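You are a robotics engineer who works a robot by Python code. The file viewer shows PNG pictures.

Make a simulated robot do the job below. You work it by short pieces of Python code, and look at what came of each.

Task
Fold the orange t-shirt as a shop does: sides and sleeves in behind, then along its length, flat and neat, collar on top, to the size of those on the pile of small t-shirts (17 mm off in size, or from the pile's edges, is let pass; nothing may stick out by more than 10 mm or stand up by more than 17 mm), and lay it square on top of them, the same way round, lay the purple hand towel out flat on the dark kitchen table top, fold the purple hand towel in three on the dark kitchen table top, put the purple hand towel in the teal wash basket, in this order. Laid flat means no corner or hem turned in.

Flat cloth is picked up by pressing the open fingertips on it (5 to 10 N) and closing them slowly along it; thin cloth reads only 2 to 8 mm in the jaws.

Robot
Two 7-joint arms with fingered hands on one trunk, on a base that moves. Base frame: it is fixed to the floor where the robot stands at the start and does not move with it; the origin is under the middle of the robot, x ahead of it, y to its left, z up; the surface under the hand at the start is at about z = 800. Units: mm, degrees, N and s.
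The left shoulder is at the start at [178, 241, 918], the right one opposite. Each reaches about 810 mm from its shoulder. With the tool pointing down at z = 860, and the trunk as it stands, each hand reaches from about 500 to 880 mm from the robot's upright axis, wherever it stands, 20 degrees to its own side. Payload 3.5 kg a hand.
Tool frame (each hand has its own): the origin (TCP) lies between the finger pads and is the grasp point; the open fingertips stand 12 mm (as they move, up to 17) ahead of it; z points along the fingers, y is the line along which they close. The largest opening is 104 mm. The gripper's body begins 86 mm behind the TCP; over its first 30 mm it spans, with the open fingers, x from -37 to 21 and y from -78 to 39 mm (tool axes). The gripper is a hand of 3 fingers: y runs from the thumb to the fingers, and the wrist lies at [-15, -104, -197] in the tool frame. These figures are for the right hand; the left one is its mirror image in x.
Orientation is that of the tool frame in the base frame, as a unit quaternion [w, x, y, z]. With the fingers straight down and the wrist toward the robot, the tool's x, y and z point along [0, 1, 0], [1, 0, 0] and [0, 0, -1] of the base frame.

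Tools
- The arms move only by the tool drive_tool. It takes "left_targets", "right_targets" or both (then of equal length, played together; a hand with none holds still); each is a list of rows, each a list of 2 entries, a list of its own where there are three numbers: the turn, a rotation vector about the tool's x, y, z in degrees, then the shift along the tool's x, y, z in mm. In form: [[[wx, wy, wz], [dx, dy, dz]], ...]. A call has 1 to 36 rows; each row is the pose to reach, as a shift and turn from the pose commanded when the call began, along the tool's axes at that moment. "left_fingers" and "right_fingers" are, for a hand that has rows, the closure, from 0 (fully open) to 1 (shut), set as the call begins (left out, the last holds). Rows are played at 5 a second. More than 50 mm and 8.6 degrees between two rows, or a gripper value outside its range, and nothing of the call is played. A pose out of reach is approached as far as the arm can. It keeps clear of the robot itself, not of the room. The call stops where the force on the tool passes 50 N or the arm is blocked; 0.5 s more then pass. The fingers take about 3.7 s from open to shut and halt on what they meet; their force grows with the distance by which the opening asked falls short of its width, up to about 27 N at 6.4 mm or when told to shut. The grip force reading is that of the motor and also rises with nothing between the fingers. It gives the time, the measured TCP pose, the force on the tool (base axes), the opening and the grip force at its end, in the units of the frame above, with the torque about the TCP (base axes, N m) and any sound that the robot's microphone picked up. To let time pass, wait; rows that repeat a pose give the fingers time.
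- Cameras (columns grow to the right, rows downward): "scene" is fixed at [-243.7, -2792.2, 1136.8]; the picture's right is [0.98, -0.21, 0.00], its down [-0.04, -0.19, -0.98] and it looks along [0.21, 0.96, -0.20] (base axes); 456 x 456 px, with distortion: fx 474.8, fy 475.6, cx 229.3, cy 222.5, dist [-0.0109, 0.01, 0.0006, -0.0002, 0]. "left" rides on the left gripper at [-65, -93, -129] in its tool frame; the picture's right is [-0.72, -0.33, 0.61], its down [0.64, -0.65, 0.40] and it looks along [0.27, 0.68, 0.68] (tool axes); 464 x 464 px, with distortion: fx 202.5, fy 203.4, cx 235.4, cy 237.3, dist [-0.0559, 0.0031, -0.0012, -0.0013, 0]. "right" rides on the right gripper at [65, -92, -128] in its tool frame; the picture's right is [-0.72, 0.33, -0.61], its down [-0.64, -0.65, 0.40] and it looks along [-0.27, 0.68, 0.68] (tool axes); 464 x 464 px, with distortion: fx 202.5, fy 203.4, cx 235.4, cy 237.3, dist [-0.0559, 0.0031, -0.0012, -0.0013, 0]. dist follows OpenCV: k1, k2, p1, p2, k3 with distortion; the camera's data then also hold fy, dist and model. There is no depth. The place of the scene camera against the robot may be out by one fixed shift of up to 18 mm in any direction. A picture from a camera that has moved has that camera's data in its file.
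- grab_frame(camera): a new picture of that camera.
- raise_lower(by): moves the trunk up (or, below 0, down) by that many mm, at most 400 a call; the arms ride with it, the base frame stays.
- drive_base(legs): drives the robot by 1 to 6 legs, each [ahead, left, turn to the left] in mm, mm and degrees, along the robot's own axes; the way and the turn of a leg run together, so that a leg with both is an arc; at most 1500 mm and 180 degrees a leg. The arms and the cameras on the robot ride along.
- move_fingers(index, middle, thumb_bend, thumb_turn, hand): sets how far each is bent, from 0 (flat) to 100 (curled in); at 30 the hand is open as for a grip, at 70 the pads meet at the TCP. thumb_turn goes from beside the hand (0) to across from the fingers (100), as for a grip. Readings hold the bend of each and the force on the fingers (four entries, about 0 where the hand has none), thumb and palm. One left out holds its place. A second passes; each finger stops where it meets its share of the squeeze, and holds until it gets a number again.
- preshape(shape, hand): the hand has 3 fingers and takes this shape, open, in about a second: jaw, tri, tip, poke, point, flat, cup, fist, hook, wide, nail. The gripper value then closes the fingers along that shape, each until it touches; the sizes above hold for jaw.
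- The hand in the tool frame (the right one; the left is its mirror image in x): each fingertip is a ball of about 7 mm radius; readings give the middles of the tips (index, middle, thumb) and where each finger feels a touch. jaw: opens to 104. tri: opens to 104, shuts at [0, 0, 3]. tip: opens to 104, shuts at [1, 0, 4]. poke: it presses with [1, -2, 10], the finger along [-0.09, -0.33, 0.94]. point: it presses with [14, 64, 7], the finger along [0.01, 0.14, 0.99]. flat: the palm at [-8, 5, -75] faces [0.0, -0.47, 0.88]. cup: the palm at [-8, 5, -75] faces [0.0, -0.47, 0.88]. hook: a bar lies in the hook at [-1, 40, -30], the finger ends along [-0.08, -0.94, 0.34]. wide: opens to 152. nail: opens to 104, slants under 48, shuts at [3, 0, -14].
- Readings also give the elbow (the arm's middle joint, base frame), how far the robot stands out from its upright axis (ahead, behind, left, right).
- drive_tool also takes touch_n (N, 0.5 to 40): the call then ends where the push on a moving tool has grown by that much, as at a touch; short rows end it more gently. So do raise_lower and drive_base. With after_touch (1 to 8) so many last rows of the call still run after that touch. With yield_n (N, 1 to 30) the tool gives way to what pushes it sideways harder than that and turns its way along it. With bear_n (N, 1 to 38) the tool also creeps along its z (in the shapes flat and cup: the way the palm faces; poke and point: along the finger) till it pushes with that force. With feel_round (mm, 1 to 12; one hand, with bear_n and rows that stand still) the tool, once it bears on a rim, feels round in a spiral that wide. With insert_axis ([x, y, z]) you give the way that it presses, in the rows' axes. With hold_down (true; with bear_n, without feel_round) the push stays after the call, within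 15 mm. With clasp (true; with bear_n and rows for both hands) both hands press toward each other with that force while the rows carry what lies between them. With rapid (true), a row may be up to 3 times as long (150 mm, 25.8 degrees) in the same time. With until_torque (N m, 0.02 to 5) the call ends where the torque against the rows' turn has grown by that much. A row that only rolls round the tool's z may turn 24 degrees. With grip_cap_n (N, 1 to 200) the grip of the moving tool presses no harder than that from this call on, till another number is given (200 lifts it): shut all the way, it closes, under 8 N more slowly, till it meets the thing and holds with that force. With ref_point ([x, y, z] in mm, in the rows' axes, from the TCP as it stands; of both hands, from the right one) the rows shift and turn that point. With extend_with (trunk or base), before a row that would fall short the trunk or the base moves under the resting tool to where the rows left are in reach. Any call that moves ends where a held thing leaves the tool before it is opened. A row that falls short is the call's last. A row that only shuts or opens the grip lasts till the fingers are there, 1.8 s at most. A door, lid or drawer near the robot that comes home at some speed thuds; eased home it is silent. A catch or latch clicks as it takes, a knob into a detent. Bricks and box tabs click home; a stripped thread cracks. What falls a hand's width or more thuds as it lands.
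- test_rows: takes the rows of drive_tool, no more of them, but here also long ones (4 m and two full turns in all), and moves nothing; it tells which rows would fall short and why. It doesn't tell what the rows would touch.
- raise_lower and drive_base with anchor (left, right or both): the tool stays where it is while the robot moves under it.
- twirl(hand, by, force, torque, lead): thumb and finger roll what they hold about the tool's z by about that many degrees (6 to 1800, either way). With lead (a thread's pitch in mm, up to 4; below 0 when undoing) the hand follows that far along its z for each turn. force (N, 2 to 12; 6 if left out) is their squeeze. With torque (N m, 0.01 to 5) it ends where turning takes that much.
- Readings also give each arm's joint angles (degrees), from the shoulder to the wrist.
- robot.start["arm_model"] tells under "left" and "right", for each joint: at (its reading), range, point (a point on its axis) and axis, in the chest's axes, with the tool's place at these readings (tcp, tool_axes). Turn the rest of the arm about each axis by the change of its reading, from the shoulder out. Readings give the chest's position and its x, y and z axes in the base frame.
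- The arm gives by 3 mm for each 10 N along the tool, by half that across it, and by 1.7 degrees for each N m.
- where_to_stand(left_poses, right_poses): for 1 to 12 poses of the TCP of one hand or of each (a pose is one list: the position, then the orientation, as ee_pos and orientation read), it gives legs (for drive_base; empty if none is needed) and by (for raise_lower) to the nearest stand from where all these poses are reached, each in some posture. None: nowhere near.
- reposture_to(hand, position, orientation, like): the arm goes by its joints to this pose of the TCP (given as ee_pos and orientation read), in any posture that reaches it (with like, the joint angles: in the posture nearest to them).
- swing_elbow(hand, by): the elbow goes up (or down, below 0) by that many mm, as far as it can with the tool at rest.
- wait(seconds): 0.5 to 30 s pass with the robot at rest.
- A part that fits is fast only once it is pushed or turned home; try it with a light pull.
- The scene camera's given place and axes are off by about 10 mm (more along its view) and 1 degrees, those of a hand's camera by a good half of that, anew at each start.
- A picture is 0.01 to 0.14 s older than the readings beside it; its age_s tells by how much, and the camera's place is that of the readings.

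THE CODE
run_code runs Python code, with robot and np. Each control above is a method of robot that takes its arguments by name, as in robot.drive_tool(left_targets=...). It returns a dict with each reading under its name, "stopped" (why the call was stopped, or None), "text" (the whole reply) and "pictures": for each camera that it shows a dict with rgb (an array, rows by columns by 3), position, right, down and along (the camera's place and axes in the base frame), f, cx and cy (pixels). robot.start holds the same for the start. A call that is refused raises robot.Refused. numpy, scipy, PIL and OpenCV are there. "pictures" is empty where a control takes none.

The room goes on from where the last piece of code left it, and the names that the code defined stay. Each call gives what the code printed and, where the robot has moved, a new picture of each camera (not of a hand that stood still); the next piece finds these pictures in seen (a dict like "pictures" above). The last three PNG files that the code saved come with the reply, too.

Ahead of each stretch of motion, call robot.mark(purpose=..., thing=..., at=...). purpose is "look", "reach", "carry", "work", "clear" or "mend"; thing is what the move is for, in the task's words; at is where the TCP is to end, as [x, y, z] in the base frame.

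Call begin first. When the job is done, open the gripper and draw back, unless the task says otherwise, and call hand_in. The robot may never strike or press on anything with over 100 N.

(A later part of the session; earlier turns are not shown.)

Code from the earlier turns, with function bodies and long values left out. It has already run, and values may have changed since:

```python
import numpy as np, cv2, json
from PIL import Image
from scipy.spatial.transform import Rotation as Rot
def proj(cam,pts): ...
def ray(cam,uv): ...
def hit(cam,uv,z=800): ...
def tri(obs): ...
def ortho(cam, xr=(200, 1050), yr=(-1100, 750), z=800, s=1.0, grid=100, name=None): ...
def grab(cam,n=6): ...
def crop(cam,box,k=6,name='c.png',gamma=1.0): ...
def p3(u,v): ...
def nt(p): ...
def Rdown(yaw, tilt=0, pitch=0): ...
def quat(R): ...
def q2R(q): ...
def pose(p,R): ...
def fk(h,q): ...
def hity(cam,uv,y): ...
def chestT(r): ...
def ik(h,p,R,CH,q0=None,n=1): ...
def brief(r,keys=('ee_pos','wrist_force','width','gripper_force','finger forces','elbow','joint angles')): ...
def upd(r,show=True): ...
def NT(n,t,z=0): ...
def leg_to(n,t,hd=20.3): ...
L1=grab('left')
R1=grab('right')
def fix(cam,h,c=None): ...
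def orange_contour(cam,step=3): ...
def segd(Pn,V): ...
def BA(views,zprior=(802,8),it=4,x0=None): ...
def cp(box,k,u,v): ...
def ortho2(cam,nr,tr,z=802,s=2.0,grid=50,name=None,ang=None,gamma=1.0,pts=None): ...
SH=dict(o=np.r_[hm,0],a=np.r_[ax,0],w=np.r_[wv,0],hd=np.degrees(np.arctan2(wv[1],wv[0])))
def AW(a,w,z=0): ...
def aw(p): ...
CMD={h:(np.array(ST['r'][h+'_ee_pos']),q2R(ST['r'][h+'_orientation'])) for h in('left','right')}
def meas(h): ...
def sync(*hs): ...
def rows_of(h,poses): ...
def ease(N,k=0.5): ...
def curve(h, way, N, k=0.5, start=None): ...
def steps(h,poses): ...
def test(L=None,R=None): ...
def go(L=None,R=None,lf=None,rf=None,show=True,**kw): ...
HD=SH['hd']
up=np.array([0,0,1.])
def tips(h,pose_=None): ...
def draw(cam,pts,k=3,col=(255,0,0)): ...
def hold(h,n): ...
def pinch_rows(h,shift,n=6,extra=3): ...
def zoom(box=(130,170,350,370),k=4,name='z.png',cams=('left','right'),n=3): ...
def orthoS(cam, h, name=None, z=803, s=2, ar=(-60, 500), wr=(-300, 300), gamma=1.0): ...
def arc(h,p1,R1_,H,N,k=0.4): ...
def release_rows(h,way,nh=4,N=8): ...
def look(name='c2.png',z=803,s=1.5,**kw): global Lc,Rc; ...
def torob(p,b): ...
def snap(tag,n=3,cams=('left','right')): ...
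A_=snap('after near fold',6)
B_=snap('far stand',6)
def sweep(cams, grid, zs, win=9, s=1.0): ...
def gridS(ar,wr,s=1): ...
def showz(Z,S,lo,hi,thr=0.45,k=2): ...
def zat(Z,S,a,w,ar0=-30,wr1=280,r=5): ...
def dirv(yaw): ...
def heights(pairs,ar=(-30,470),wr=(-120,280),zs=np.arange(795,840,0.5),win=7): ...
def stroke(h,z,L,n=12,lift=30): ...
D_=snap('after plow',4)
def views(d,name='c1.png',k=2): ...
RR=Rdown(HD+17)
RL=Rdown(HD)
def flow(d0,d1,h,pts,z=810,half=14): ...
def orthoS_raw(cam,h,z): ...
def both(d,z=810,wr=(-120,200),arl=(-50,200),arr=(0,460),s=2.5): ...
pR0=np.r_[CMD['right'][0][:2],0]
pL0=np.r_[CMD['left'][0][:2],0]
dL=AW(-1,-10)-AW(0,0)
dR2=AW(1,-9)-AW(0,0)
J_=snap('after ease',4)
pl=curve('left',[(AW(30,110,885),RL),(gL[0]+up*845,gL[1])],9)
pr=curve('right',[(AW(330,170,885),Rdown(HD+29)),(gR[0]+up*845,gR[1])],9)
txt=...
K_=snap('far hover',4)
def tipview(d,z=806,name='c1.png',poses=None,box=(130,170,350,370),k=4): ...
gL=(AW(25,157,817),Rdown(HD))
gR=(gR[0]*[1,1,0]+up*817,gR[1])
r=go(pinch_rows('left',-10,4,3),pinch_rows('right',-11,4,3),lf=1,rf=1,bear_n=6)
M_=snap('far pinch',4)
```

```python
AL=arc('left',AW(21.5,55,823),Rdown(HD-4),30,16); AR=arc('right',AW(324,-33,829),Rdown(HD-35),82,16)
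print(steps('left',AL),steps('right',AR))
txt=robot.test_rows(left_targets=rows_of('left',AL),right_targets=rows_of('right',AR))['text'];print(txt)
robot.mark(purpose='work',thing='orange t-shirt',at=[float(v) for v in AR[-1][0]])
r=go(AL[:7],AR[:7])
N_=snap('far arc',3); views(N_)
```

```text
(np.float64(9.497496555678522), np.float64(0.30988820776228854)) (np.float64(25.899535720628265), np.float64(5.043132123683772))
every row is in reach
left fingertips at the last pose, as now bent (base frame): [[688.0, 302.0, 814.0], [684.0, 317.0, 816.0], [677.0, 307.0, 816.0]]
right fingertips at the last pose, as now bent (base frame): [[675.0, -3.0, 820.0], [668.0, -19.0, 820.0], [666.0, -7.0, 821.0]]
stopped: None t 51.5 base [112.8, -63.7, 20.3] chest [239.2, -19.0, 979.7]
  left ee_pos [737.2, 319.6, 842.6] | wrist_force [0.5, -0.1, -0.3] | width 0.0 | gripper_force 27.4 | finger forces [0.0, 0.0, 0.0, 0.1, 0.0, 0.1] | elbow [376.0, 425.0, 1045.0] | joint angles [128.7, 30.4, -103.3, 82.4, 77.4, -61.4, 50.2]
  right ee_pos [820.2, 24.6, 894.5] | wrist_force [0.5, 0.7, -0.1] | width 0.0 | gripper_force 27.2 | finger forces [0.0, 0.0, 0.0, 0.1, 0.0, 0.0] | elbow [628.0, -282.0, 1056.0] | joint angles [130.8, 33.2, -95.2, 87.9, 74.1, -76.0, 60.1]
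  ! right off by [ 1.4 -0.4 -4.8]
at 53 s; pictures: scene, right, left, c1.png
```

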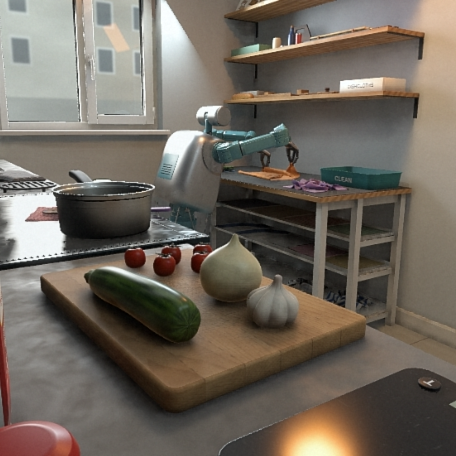

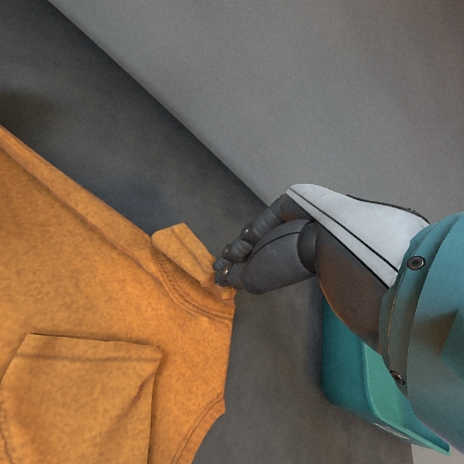

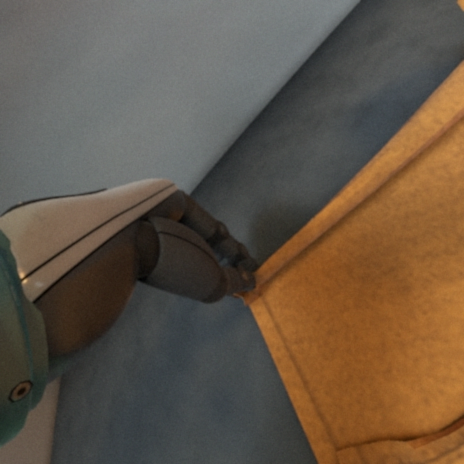

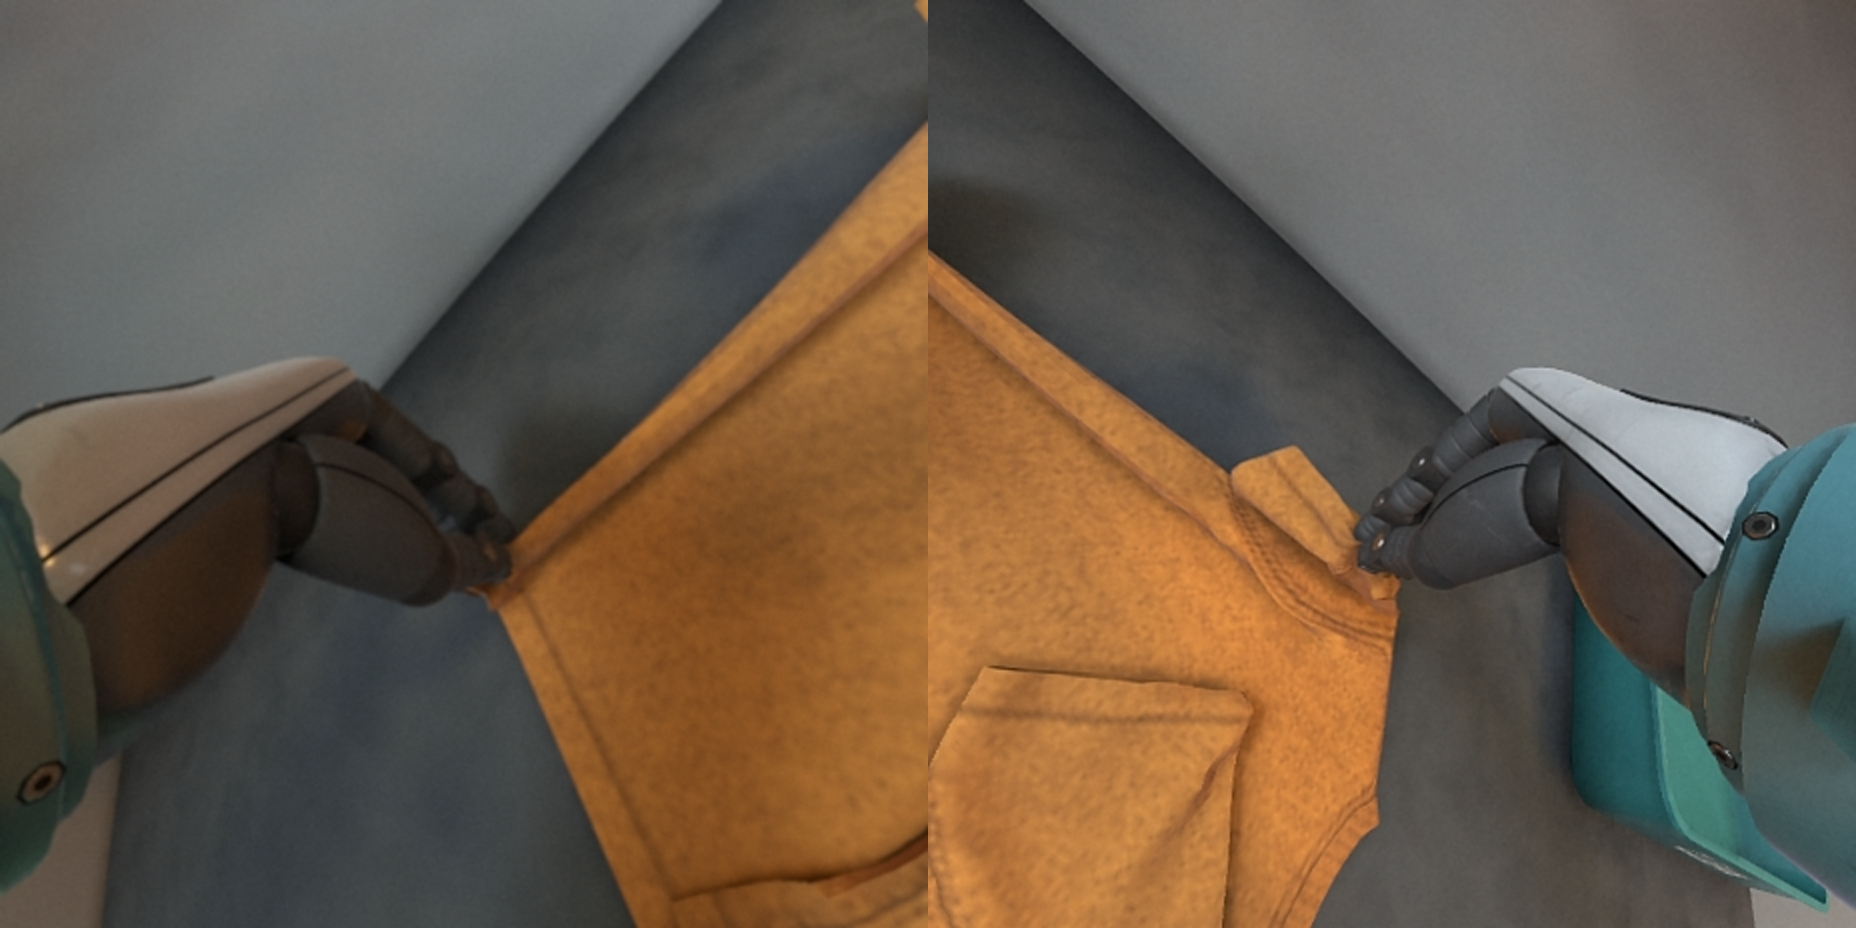

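```python
sync()
r=go(AL[7:],AR[7:])
O_=snap('far laid',4); views(O_)
both(O_,z=812,wr=(-130,150))
```

```text
stopped: None t 55.4 base [112.8, -63.6, 20.3] chest [239.4, -19.1, 979.1]
  left ee_pos [682.5, 308.2, 823.0] | wrist_force [0.1, 0.0, 0.1] | width 0.0 | gripper_force 27.0 | finger forces [0.0, 0.1, 0.0, 0.1, 0.1, 0.1] | elbow [341.0, 455.0, 1043.0] | joint angles [130.3, 39.1, -105.6, 100.3, 72.3, -60.8, 57.9]
  right ee_pos [671.1, -7.6, 829.0] | wrist_force [0.2, 0.9, 0.1] | width 0.0 | gripper_force 27.4 | finger forces [0.1, 0.1, 0.0, 0.0, 0.0, 0.2] | elbow [624.0, -253.0, 1078.0] | joint angles [135.6, 27.1, -104.4, 118.7, 78.5, -101.3, 128.8]
at 56 s; pictures: scene, right, left, c1.png, c2.png
```

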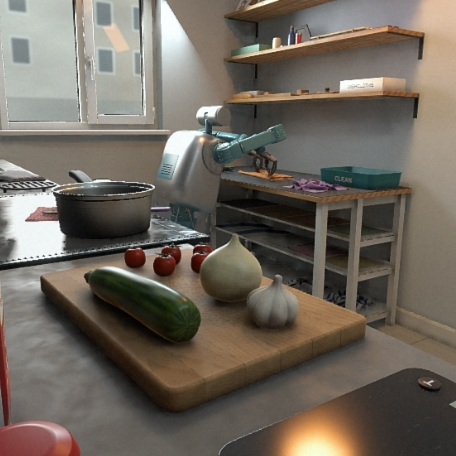

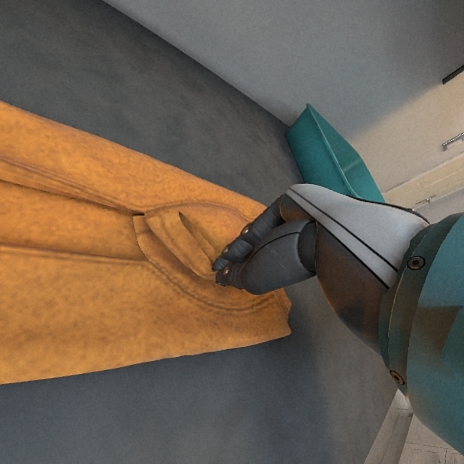

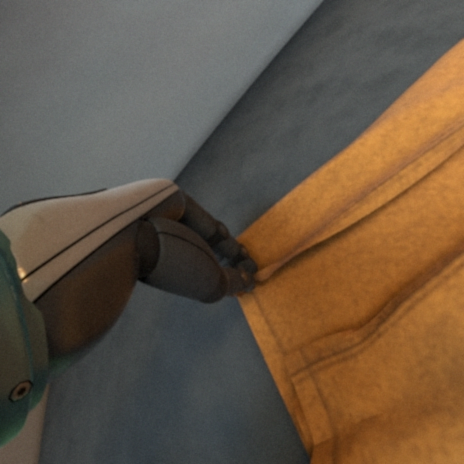

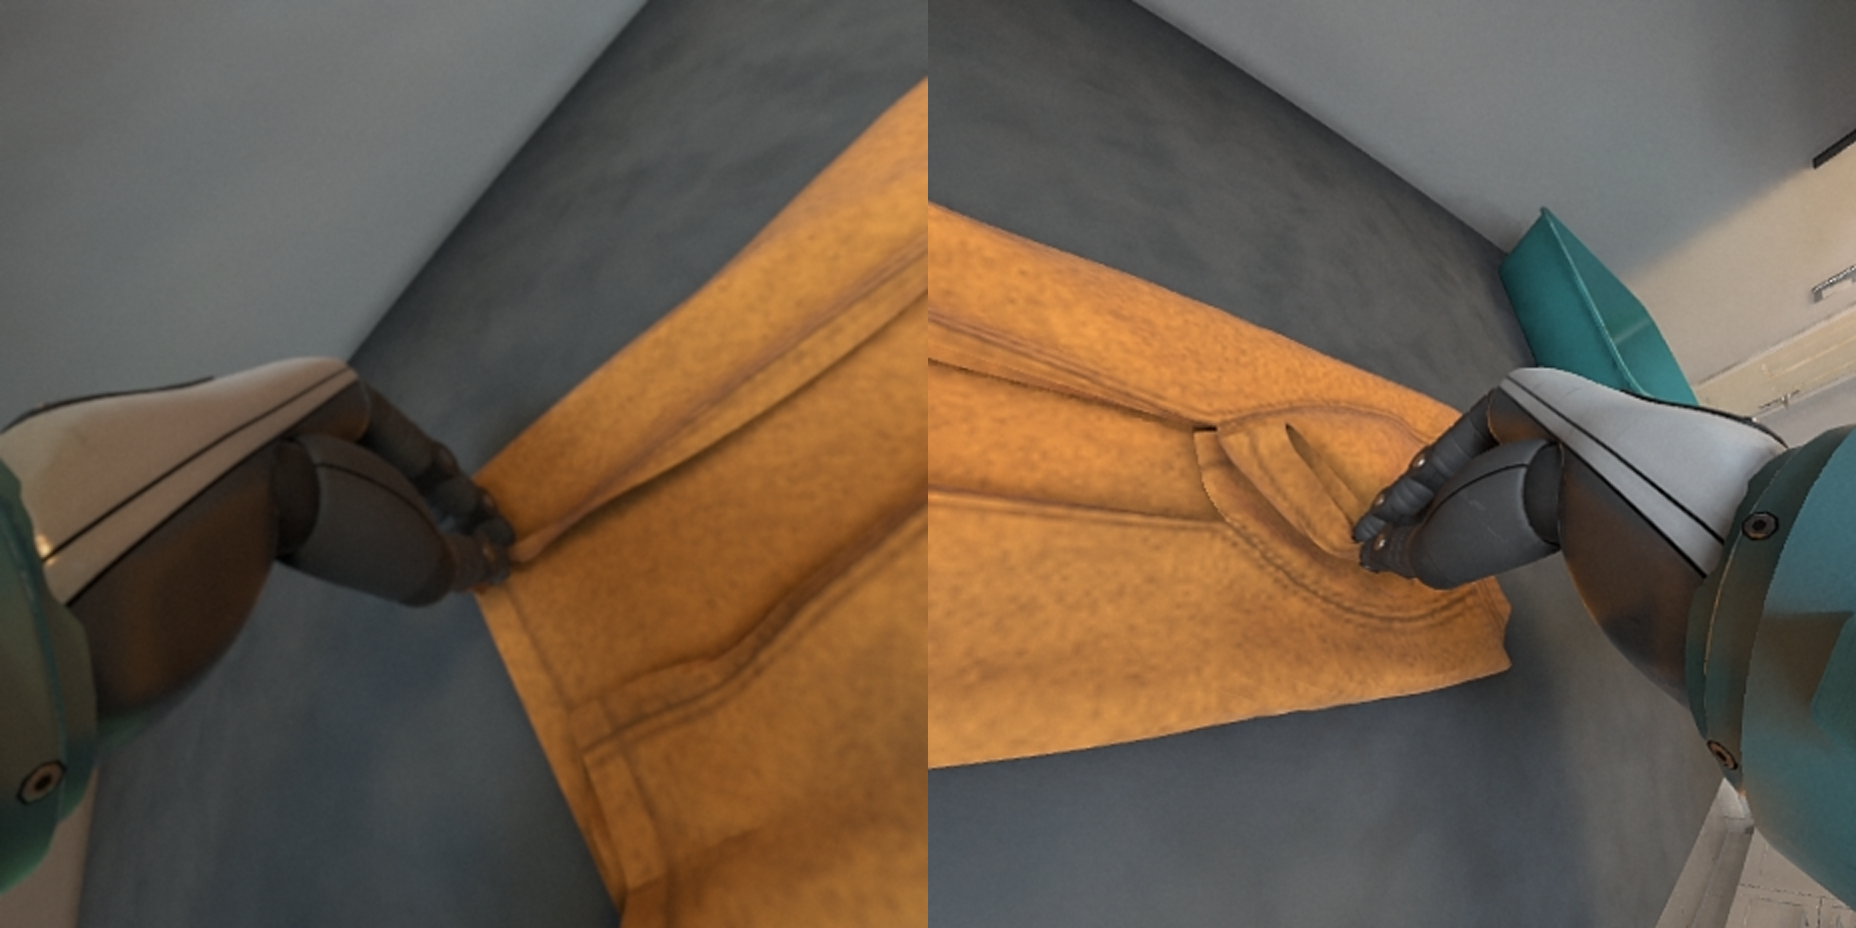

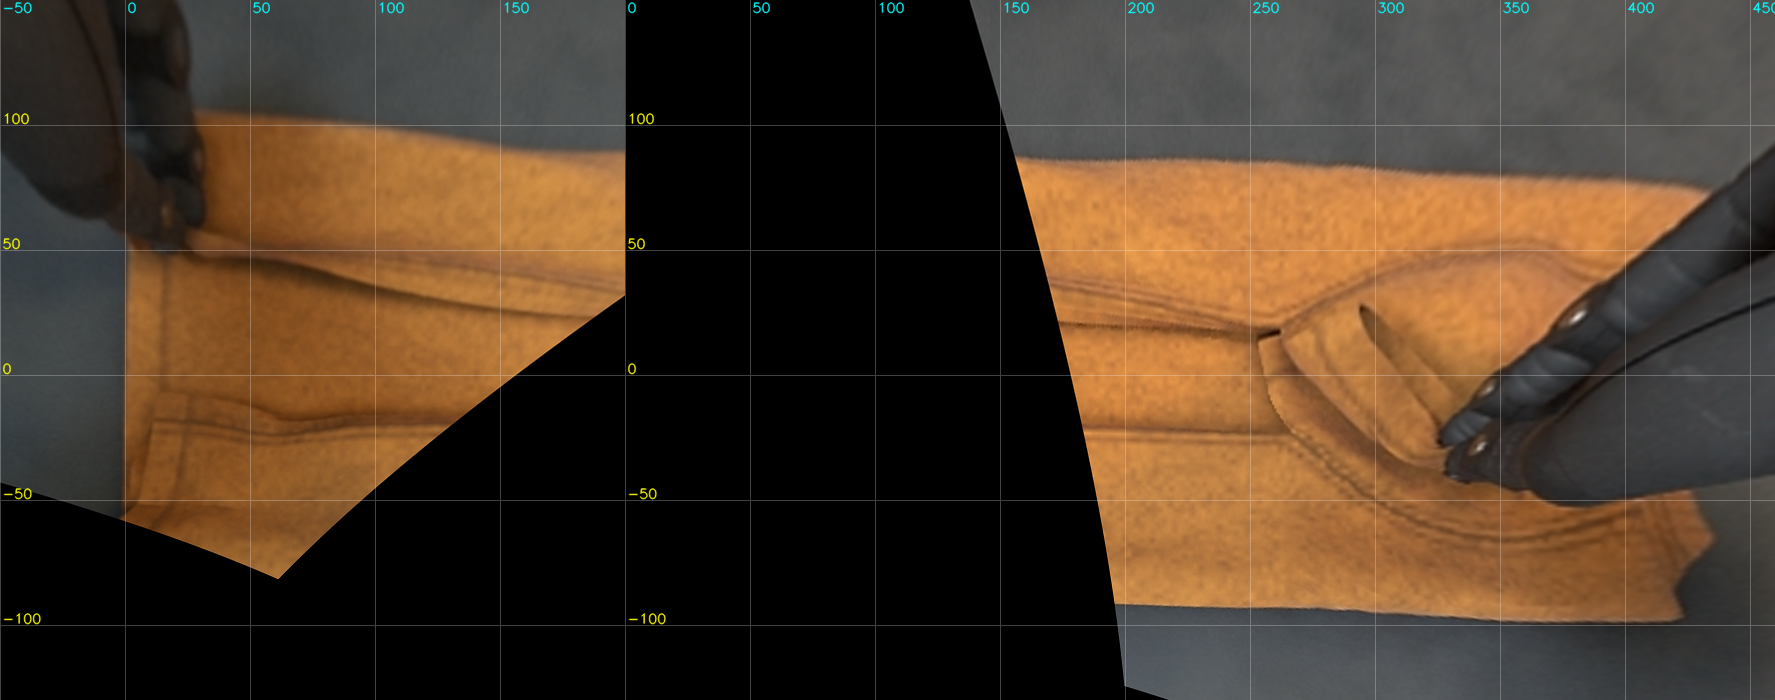

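```python
p,R=CMD['left']; pl=[(p+SH['w']*(-17)*f,R) for f in(.25,.65,.92,1)]
r=go(L=pl,show=False)
robot.mark(purpose='clear',thing='orange t-shirt',at=[float(v) for v in CMD['right'][0]+up*14])
pl=[(CMD['left'][0]+up*z,CMD['left'][1]) for z in(0,1,3,8,13,16)]
pr=[(CMD['right'][0]+up*z,CMD['right'][1]) for z in(0,1,3,8,13,16)]
r=go(pl,pr,lf=0.72,rf=0.72)
P_=snap('far released',4); views(P_)
both(P_,z=815,wr=(-130,150))
```

```text
stopped: None t 59.0 base [112.8, -63.7, 20.3] chest [238.2, -19.5, 982.2]
  left ee_pos [665.8, 303.9, 838.5] | wrist_force [0.1, -0.2, -0.4] | width 31.2 | gripper_force 0.0 | finger forces [0.1, 0.0, 0.0, 0.1, 0.0, 0.0] | elbow [330.0, 459.0, 1052.0] | joint angles [131.7, 41.0, -104.7, 104.1, 72.9, -63.0, 59.1]
  right ee_pos [671.5, -6.5, 844.0] | wrist_force [0.2, -0.2, -1.5] | width 29.6 | gripper_force 0.2 | finger forces [0.0, 0.0, 0.0, 0.0, 0.0, 0.0] | elbow [616.0, -253.0, 1097.0] | joint angles [139.1, 26.4, -106.3, 117.6, 81.2, -99.3, 127.7]
at 60 s; pictures: scene, right, left, c1.png, c2.png
```

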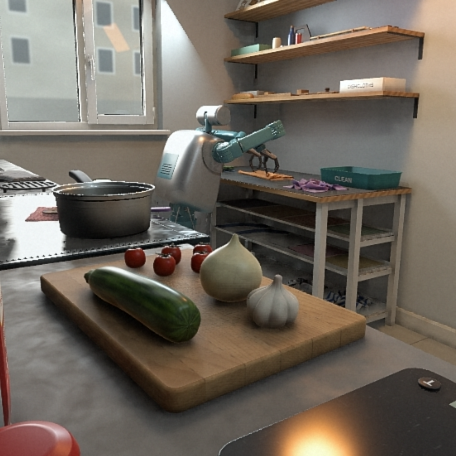

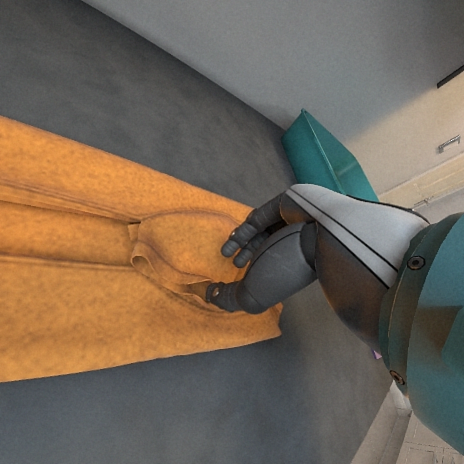

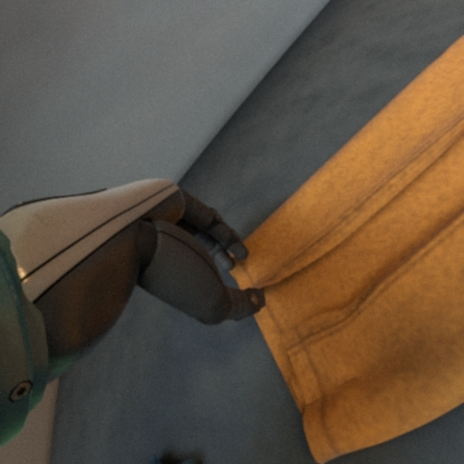

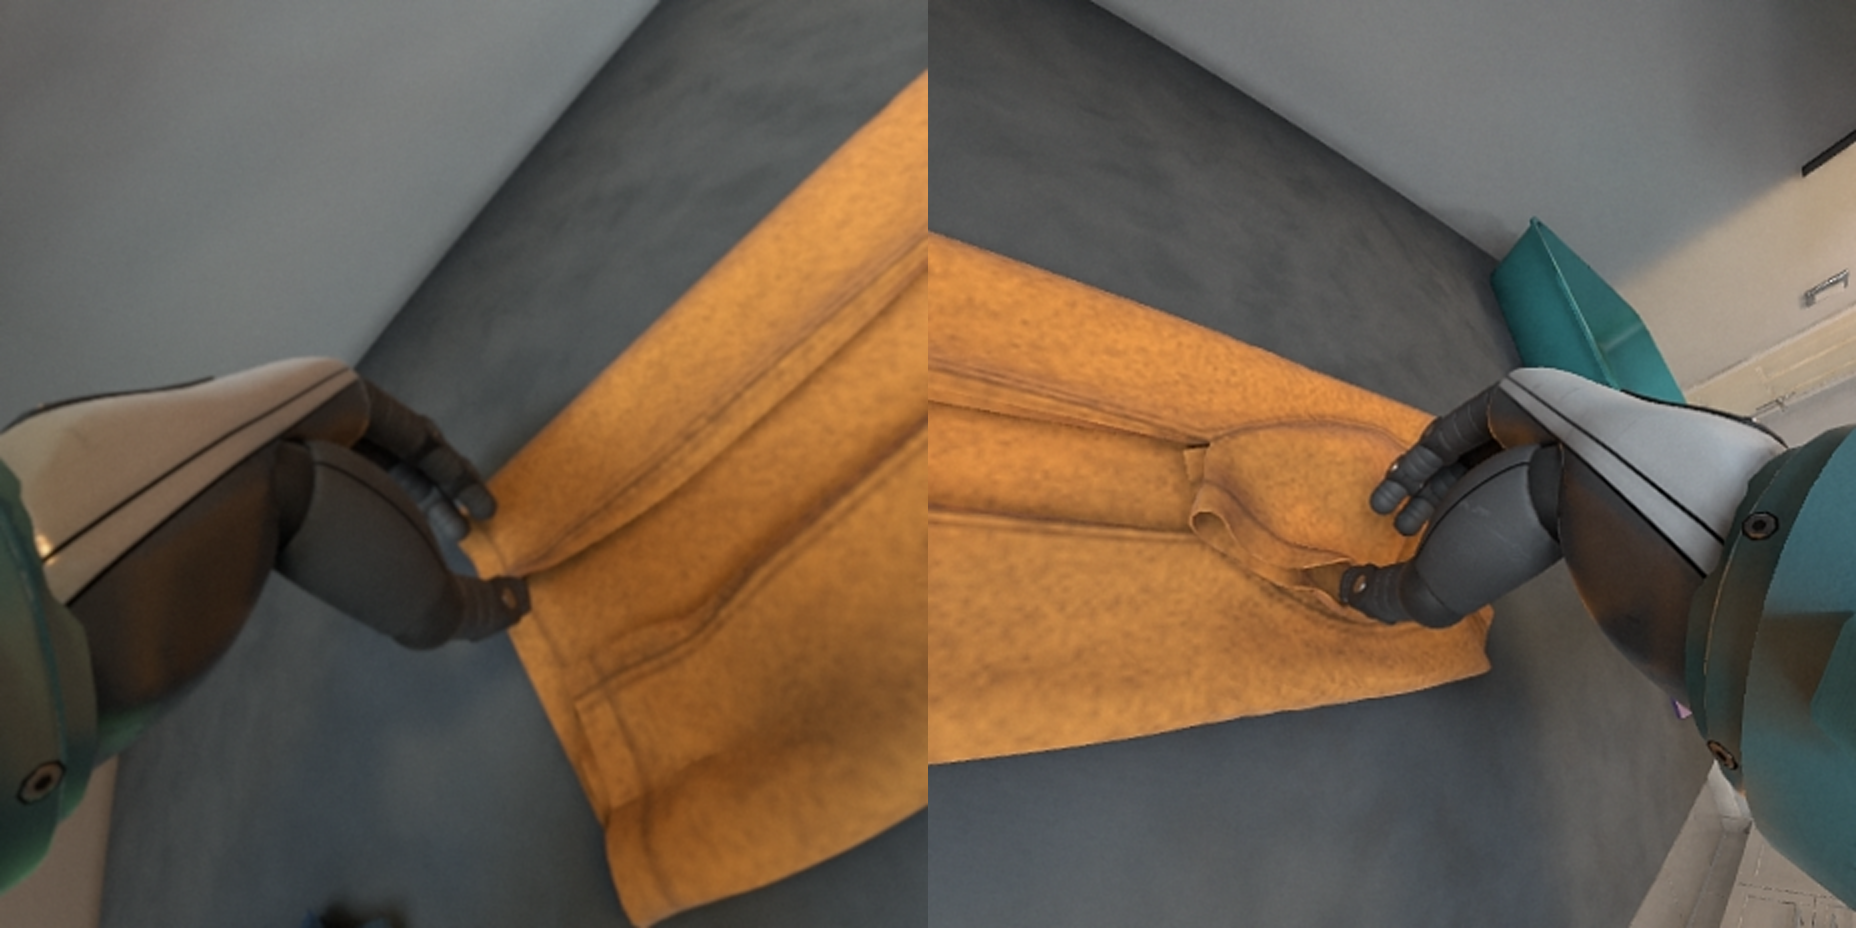

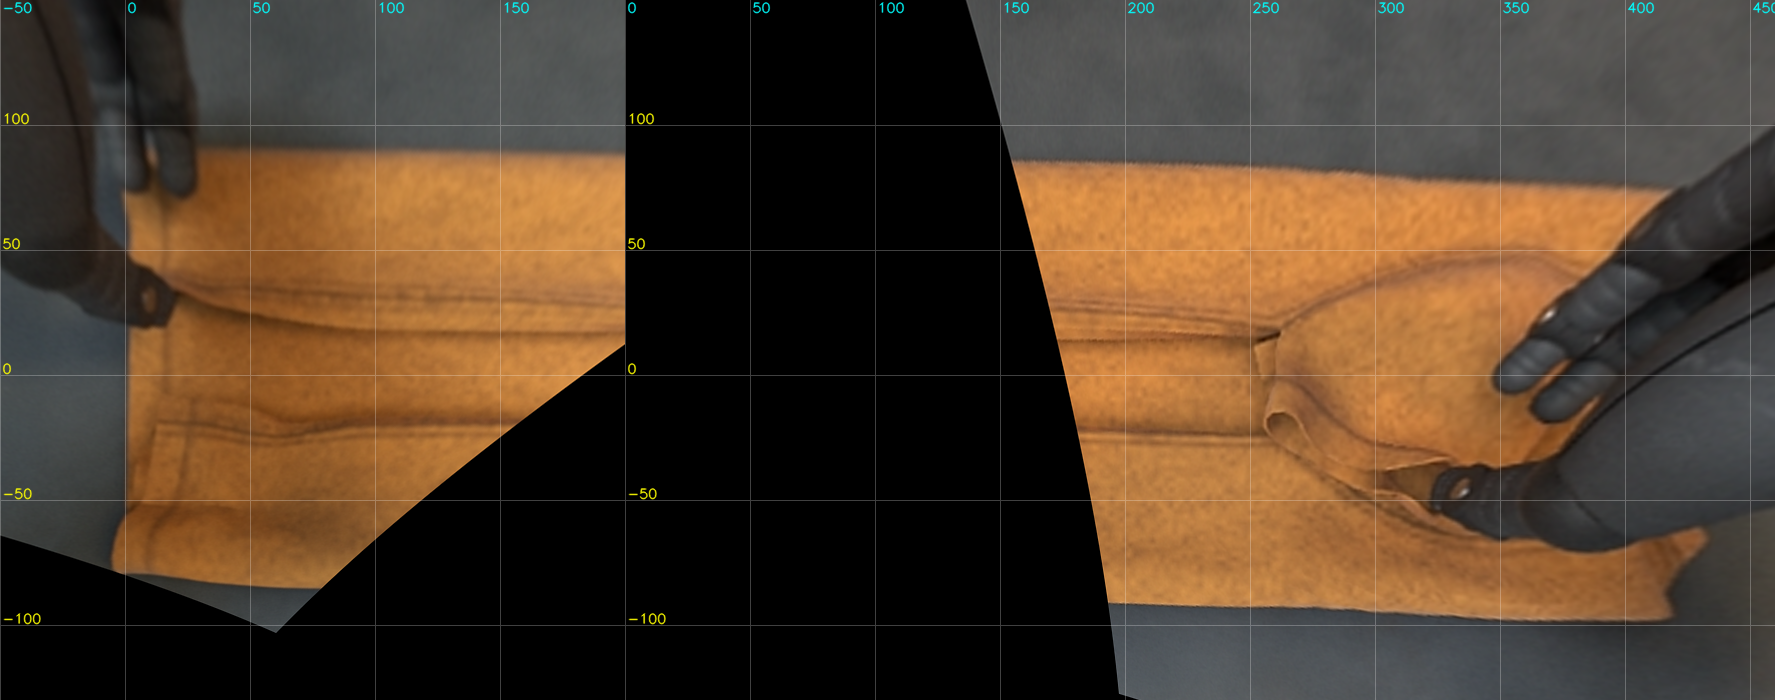

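```python
def chest_at(n,t,hd,zc=979):
    # from the two trunk heights seen so far
    f=(zc-926.9)/(979.7-926.9); x=161+(134.5-161)*f; pit=np.radians(26.4+(21.9-26.4)*f)
    Rz=Rot.from_euler('z',hd,degrees=True).as_matrix()
    return NT(n,t,zc)+Rz@np.array([x,0,0]), Rz@Rot.from_euler('y',pit).as_matrix()
HS=HD-2.2
def chk(base,poses):
    CH=chest_at(*base); out=[]
    for nm,h,p,yaw in poses:
        e,q,el=ik(h,p,Rdown(yaw),CH,n=3); out.append(f"{nm}:{e:.0f}(j4 {q[3]:.0f},j6 {q[5]:.0f},j7 {q[6]:.0f},el t {nt(el)[1]:.0f} z {el[2]:.0f})")
    print(base,' '.join(out))
fold=[('Ls','left',AW(405,-79,813),HS-90),('Rs','right',AW(410,58,813),HS+90),('Lm','left',AW(215,-72,985),HS-90),('Rm','right',AW(220,65,985),HS+90),('Le','left',AW(20,-64,835),HS-90),('Re','right',AW(25,73,835),HS+90)]
for b in[(84,-100,20.3,979),(105,-60,20.3,979),(105,-60,20.3,930),(105,-100,30,979)]: chk(b,fold)
pick=[('Lp','left',AW(15,-58,813),HS+65),('Rp','right',AW(20,66,813),HS+115),('Lq','left',NT(635,345,860),21.5-25),('Rq','right',NT(638,220,860),21.5+25)]
for b in[(105,-60,20.3,979),(105,60,20.3,979),(105,0,35,979),(105,50,35,979),(105,-60,45,979)]: chk(b,pick)
# wall corner line
for d,h,uv in[(A_,'left',(176,178)),(D_,'left',(162,160)),(B_,'left',(197,196))]: print(nt(hit(fix(d[h],h),[uv],803)))
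print(nt(hit(fix(R1,'right'),[p3(200,90),p3(5,90)],803)))
c=fix(L1,'left');print('skirting',nt(hit(c,[(330,372),(350,412),(378,460)],80)),'table end',nt(hit(c,[(226,396),(207,335)],803)))
```

```text
(84, -100, 20.3, 979) Ls:0(j4 69,j6 -57,j7 -22,el t 55 z 999) Rs:0(j4 80,j6 -83,j7 -51,el t -545 z 939) Lm:0(j4 82,j6 -85,j7 -23,el t 194 z 1043) Rm:0(j4 51,j6 -90,j7 -36,el t -384 z 1051) Le:0(j4 97,j6 -79,j7 -50,el t 350 z 969) Re:14(j4 11,j6 -72,j7 -50,el t -198 z 1002)
(105, -60, 20.3, 979) Ls:0(j4 63,j6 -54,j7 -21,el t 57 z 1010) Rs:0(j4 83,j6 -82,j7 -54,el t -533 z 947) Lm:0(j4 82,j6 -83,j7 -18,el t 207 z 1049) Rm:0(j4 63,j6 -92,j7 -33,el t -390 z 1036) Le:0(j4 103,j6 -77,j7 -41,el t 377 z 961) Re:0(j4 41,j6 -72,j7 -37,el t -236 z 979)
(105, -60, 20.3, 930) Ls:0(j4 67,j6 -65,j7 -13,el t 57 z 955) Rs:0(j4 88,j6 -87,j7 -48,el t -541 z 913) Lm:0(j4 80,j6 -87,j7 -15,el t 199 z 1028) Rm:0(j4 63,j6 -96,j7 -29,el t -387 z 1013) Le:0(j4 107,j6 -81,j7 -35,el t 380 z 928) Re:0(j4 50,j6 -76,j7 -28,el t -252 z 948)
(105, -100, 30, 979) Ls:14(j4 63,j6 -55,j7 -27,el t 65 z 1002) Rs:0(j4 95,j6 -74,j7 -51,el t -566 z 972) Lm:0(j4 73,j6 -85,j7 -28,el t 188 z 1050) Rm:0(j4 77,j6 -91,j7 -23,el t -418 z 1024) Le:0(j4 91,j6 -79,j7 -50,el t 348 z 968) Re:0(j4 58,j6 -69,j7 -24,el t -276 z 974)
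(105, -60, 20.3, 979) Lp:0(j4 115,j6 -115,j7 144,el t 269 z 1034) Rp:16(j4 11,j6 -86,j7 -75,el t -171 z 991) Lq:0(j4 112,j6 -68,j7 -0,el t 482 z 981) Rq:32(j4 66,j6 -71,j7 68,el t -156 z 1043)
(105, 60, 20.3, 979) Lp:0(j4 94,j6 -112,j7 147,el t 268 z 1048) Rp:0(j4 42,j6 -90,j7 -68,el t -175 z 959) Lq:0(j4 126,j6 -67,j7 27,el t 589 z 999) Rq:0(j4 88,j6 -77,j7 72,el t -119 z 1051)
(105, 0, 35, 979) Lp:0(j4 85,j6 -108,j7 134,el t 258 z 1044) Rp:0(j4 68,j6 -84,j7 -52,el t -236 z 939) Lq:0(j4 109,j6 -63,j7 16,el t 547 z 1008) Rq:0(j4 95,j6 -83,j7 81,el t -116 z 1051)
(105, 50, 35, 979) Lp:0(j4 73,j6 -108,j7 132,el t 257 z 1039) Rp:0(j4 73,j6 -86,j7 -55,el t -226 z 936) Lq:0(j4 112,j6 -63,j7 26,el t 584 z 1017) Rq:0(j4 106,j6 -85,j7 82,el t -114 z 1048)
(105, -60, 45, 979) Lp:0(j4 80,j6 -98,j7 125,el t 233 z 1061) Rp:0(j4 77,j6 -78,j7 -46,el t -264 z 946) Lq:0(j4 91,j6 -65,j7 1,el t 489 z 998) Rq:0(j4 95,j6 -86,j7 85,el t -111 z 1050)
[[1046.   482.9  803. ]]
[[1051.5  525.8  803. ]]
[[1052.4  313.   803. ]]
[[1054.2  532.8  803. ]
 [ 865.2  534.4  803. ]]
skirting [[373.7 541.7  80. ]
 [222.1 551.   80. ]
 [ 63.  546.2  80. ]] table end [[376.3 535.3 803. ]
 [500.6 544.7 803. ]]
at 60 s; pictures: none, as the robot has not moved
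```

```python
RLf=Rdown(HS-90);RRf=Rdown(HS+90)
pl=curve('left',[(AW(30,30,875),Rdown(HD-10)),(AW(250,-90,895),RLf)],19,k=.3)
pr=curve('right',[(AW(330,-30,880),Rdown(HD-25)),(AW(400,10,895),Rdown(HD+35)),(AW(425,30,895),RRf)],19,k=.3)
print(steps('left',pl),steps('right',pr))
txt=robot.test_rows(left_targets=rows_of('left',pl),right_targets=rows_of('right',pr))['text'];print(txt)
if 'fall short' not in txt and max(steps('right',pr)[1],steps('left',pl)[1])<8.6:
    robot.mark(purpose='reach',thing='orange t-shirt',at=[float(v) for v in AW(410,58,815)])
    r=go(pl,pr)
    Q_=snap('facing',4); views(Q_)
    both(Q_,z=815,wr=(-130,130),arl=(150,480),arr=(100,480))
```

```text
(np.float64(19.398658574483836), np.float64(5.672003184963295)) (np.float64(12.807568400325449), np.float64(8.89135312857619))
every row is in reach
left fingertips at the last pose, as now bent (base frame): [[595.0, 29.0, 890.0], [611.0, 32.0, 890.0], [591.0, 74.0, 891.0]]
right fingertips at the last pose, as now bent (base frame): [[746.0, -70.0, 891.0], [762.0, -66.0, 891.0], [761.0, -112.0, 892.0]]
at 60 s; pictures: scene
```

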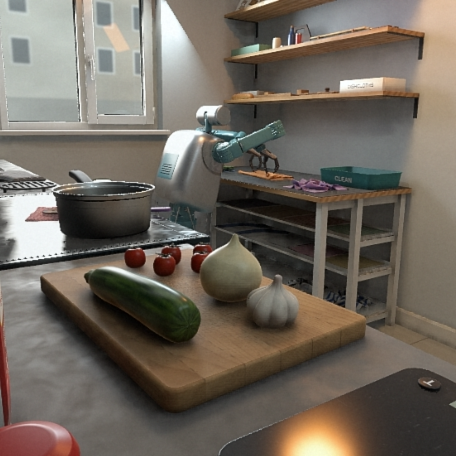

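```python
pl=curve('left',[(AW(30,30,875),Rdown(HD-10)),(AW(250,-90,895),RLf)],21,k=.3)
pr=curve('right',[(AW(330,-30,880),Rdown(HD-25)),(AW(400,10,895),Rdown(HD+35)),(AW(425,30,895),RRf)],21,k=.3)
robot.mark(purpose='reach',thing='orange t-shirt',at=[float(v) for v in AW(410,58,815)])
r=go(pl,pr)
Q_=snap('facing',4); views(Q_)
both(Q_,z=815,wr=(-130,130),arl=(150,480),arr=(100,480))
```

```text
stopped: None t 64.3 base [112.8, -63.6, 20.3] chest [239.6, -18.8, 978.7]
  left ee_pos [596.1, 51.6, 894.2] | wrist_force [-0.1, 0.4, -0.1] | width 31.2 | gripper_force 0.1 | finger forces [0.0, 0.0, 0.0, 0.0, 0.1, 0.1] | elbow [419.9, 374.0, 1042.0] | joint angles [125.3, 17.8, -84.0, 94.2, 117.1, -64.3, -22.8]
  right ee_pos [756.2, -89.0, 895.2] | wrist_force [-0.1, 0.4, -0.6] | width 29.6 | gripper_force 0.1 | finger forces [0.0, 0.0, 0.0, 0.0, 0.0, 0.0] | elbow [603.0, -382.0, 1021.0] | joint angles [126.2, 53.6, -88.1, 83.8, 125.2, -79.6, -49.5]
at 64 s; pictures: scene, right, left, c1.png, c2.png
```

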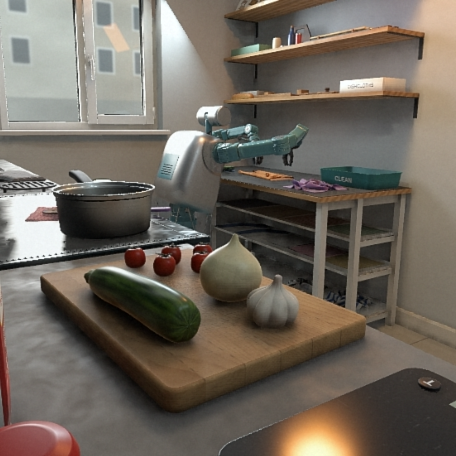

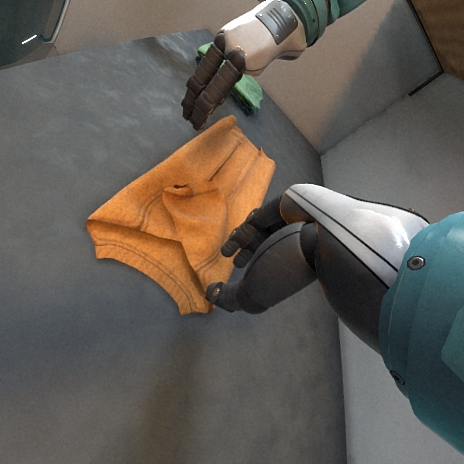

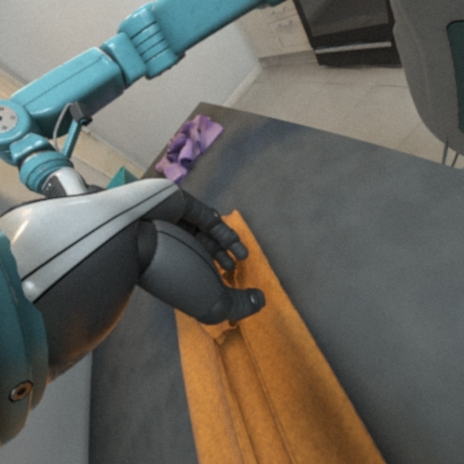

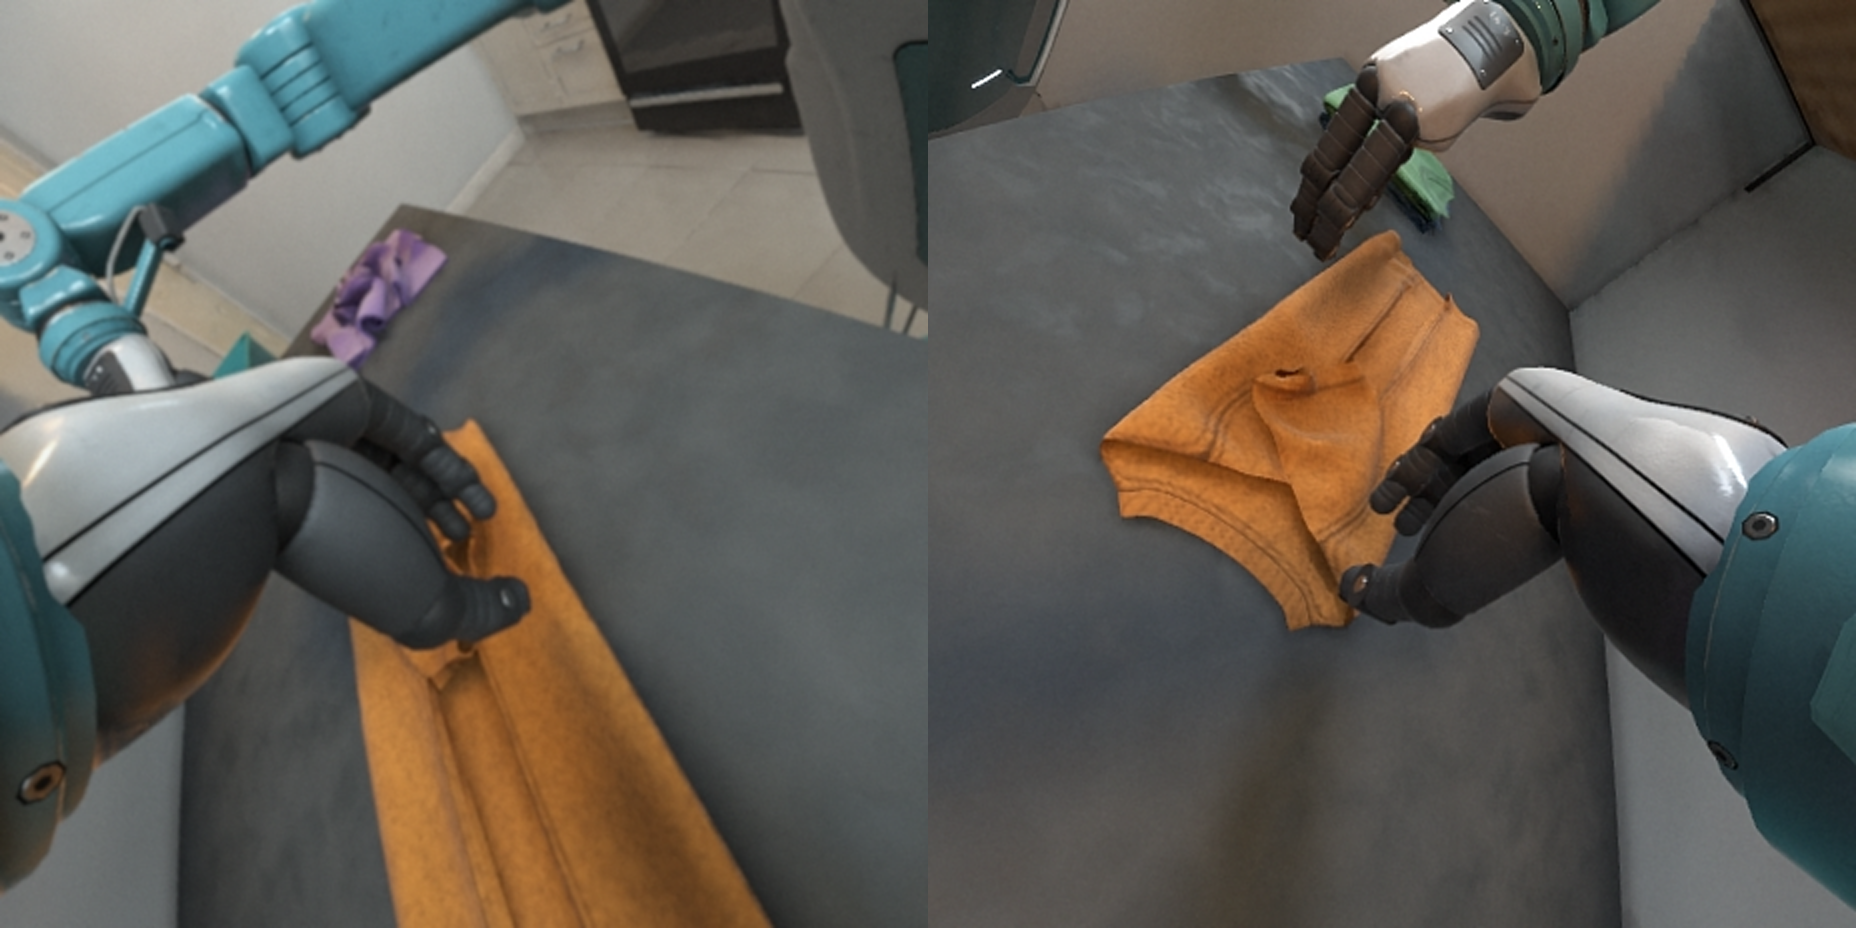

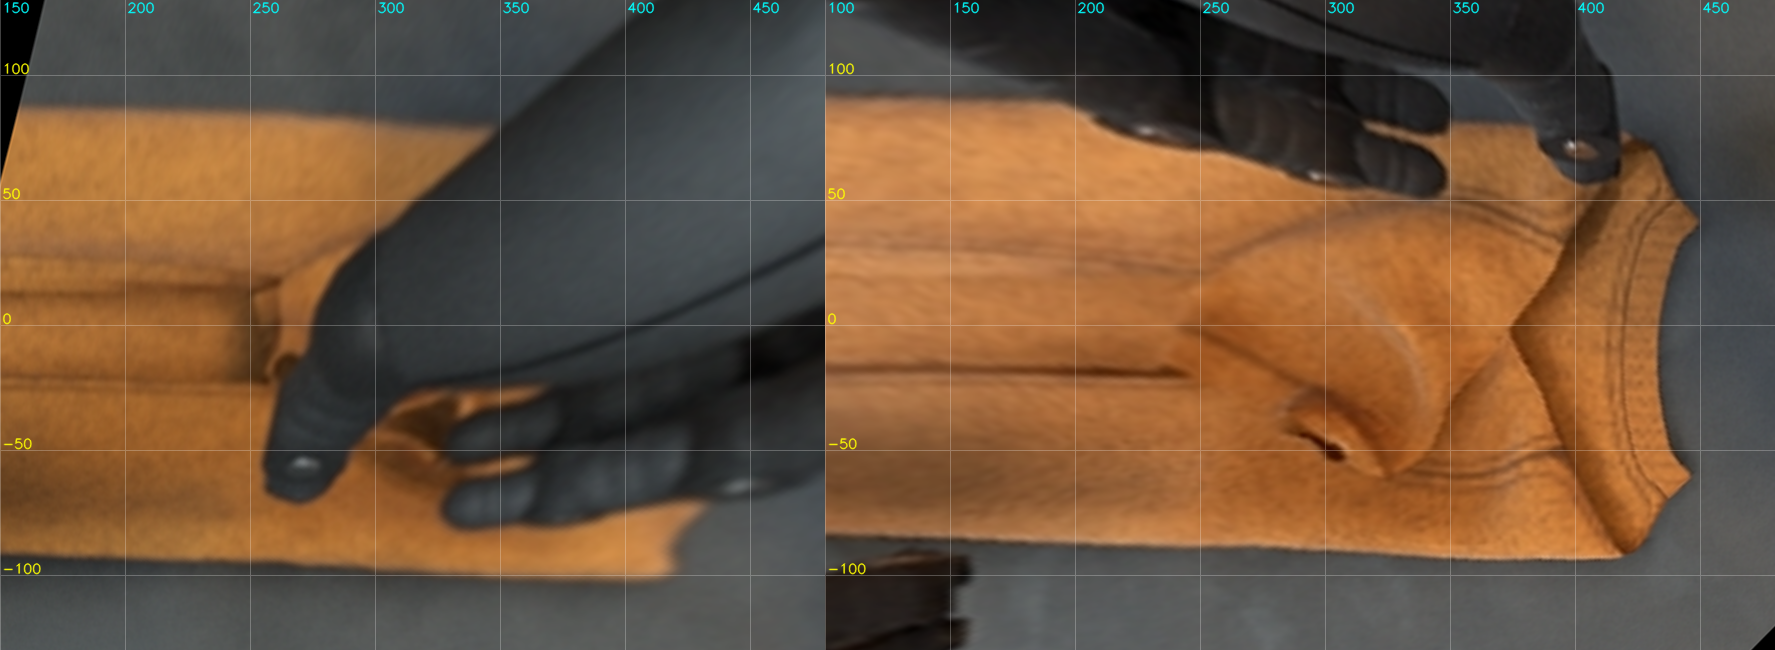

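```python
robot.mark(purpose='reach',thing='orange t-shirt',at=[float(v) for v in AW(410,58,815)])
r=upd(robot.drive_base(legs=[leg_to(100,-58)])); sync()
Q2_=snap('fold stand',4)
Z,S=heights([(Q_,'right'),(Q2_,'right')],wr=(-120,120),win=6)
Z2,S2=heights([(Q_,'left'),(Q2_,'left')],wr=(-120,120),win=8)
Image.fromarray(np.vstack([showz(Z,S,800,840,k=3),showz(Z2,S2,800,840,k=3)])).save('c2.png')
ims=[]
for h in('left','right'):
    im=draw(fix(Q2_[h],h),tips(h),k=8); ims.append(im[220*8:320*8,190*8:290*8])
Image.fromarray(np.hstack(ims)).save('c1.png')
print(r['left_fingertips'],r['right_fingertips'])
```

```text
stopped: None t 65.4 base [113.5, -24.0, 20.3] chest [240.0, 24.2, 978.7]
  left ee_pos [596.8, 94.4, 894.4] | wrist_force [0.2, 0.6, 0.1] | width 31.2 | gripper_force 0.1 | finger forces [0.1, 0.0, 0.0, 0.1, 0.0, 0.1] | elbow [421.0, 417.0, 1042.0] | joint angles [125.3, 17.7, -84.0, 94.2, 117.0, -64.3, -22.7]
  right ee_pos [756.7, -46.1, 895.1] | wrist_force [0.4, 0.6, -0.2] | width 29.6 | gripper_force 0.1 | finger forces [0.0, 0.0, 0.0, 0.0, 0.0, 0.0] | elbow [603.0, -339.0, 1021.0] | joint angles [126.2, 53.7, -88.2, 83.9, 125.1, -79.6, -49.3]
[[-5.9, 21.7, 3.8], [10.7, 22.1, 4.3], [0.1, -22.4, 3.4]] [[5.9, 20.6, 4.1], [-10.7, 21.0, 4.0], [-0.4, -22.7, 2.9]]
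at 65 s; pictures: scene, right, left, c2.png, c1.png
```

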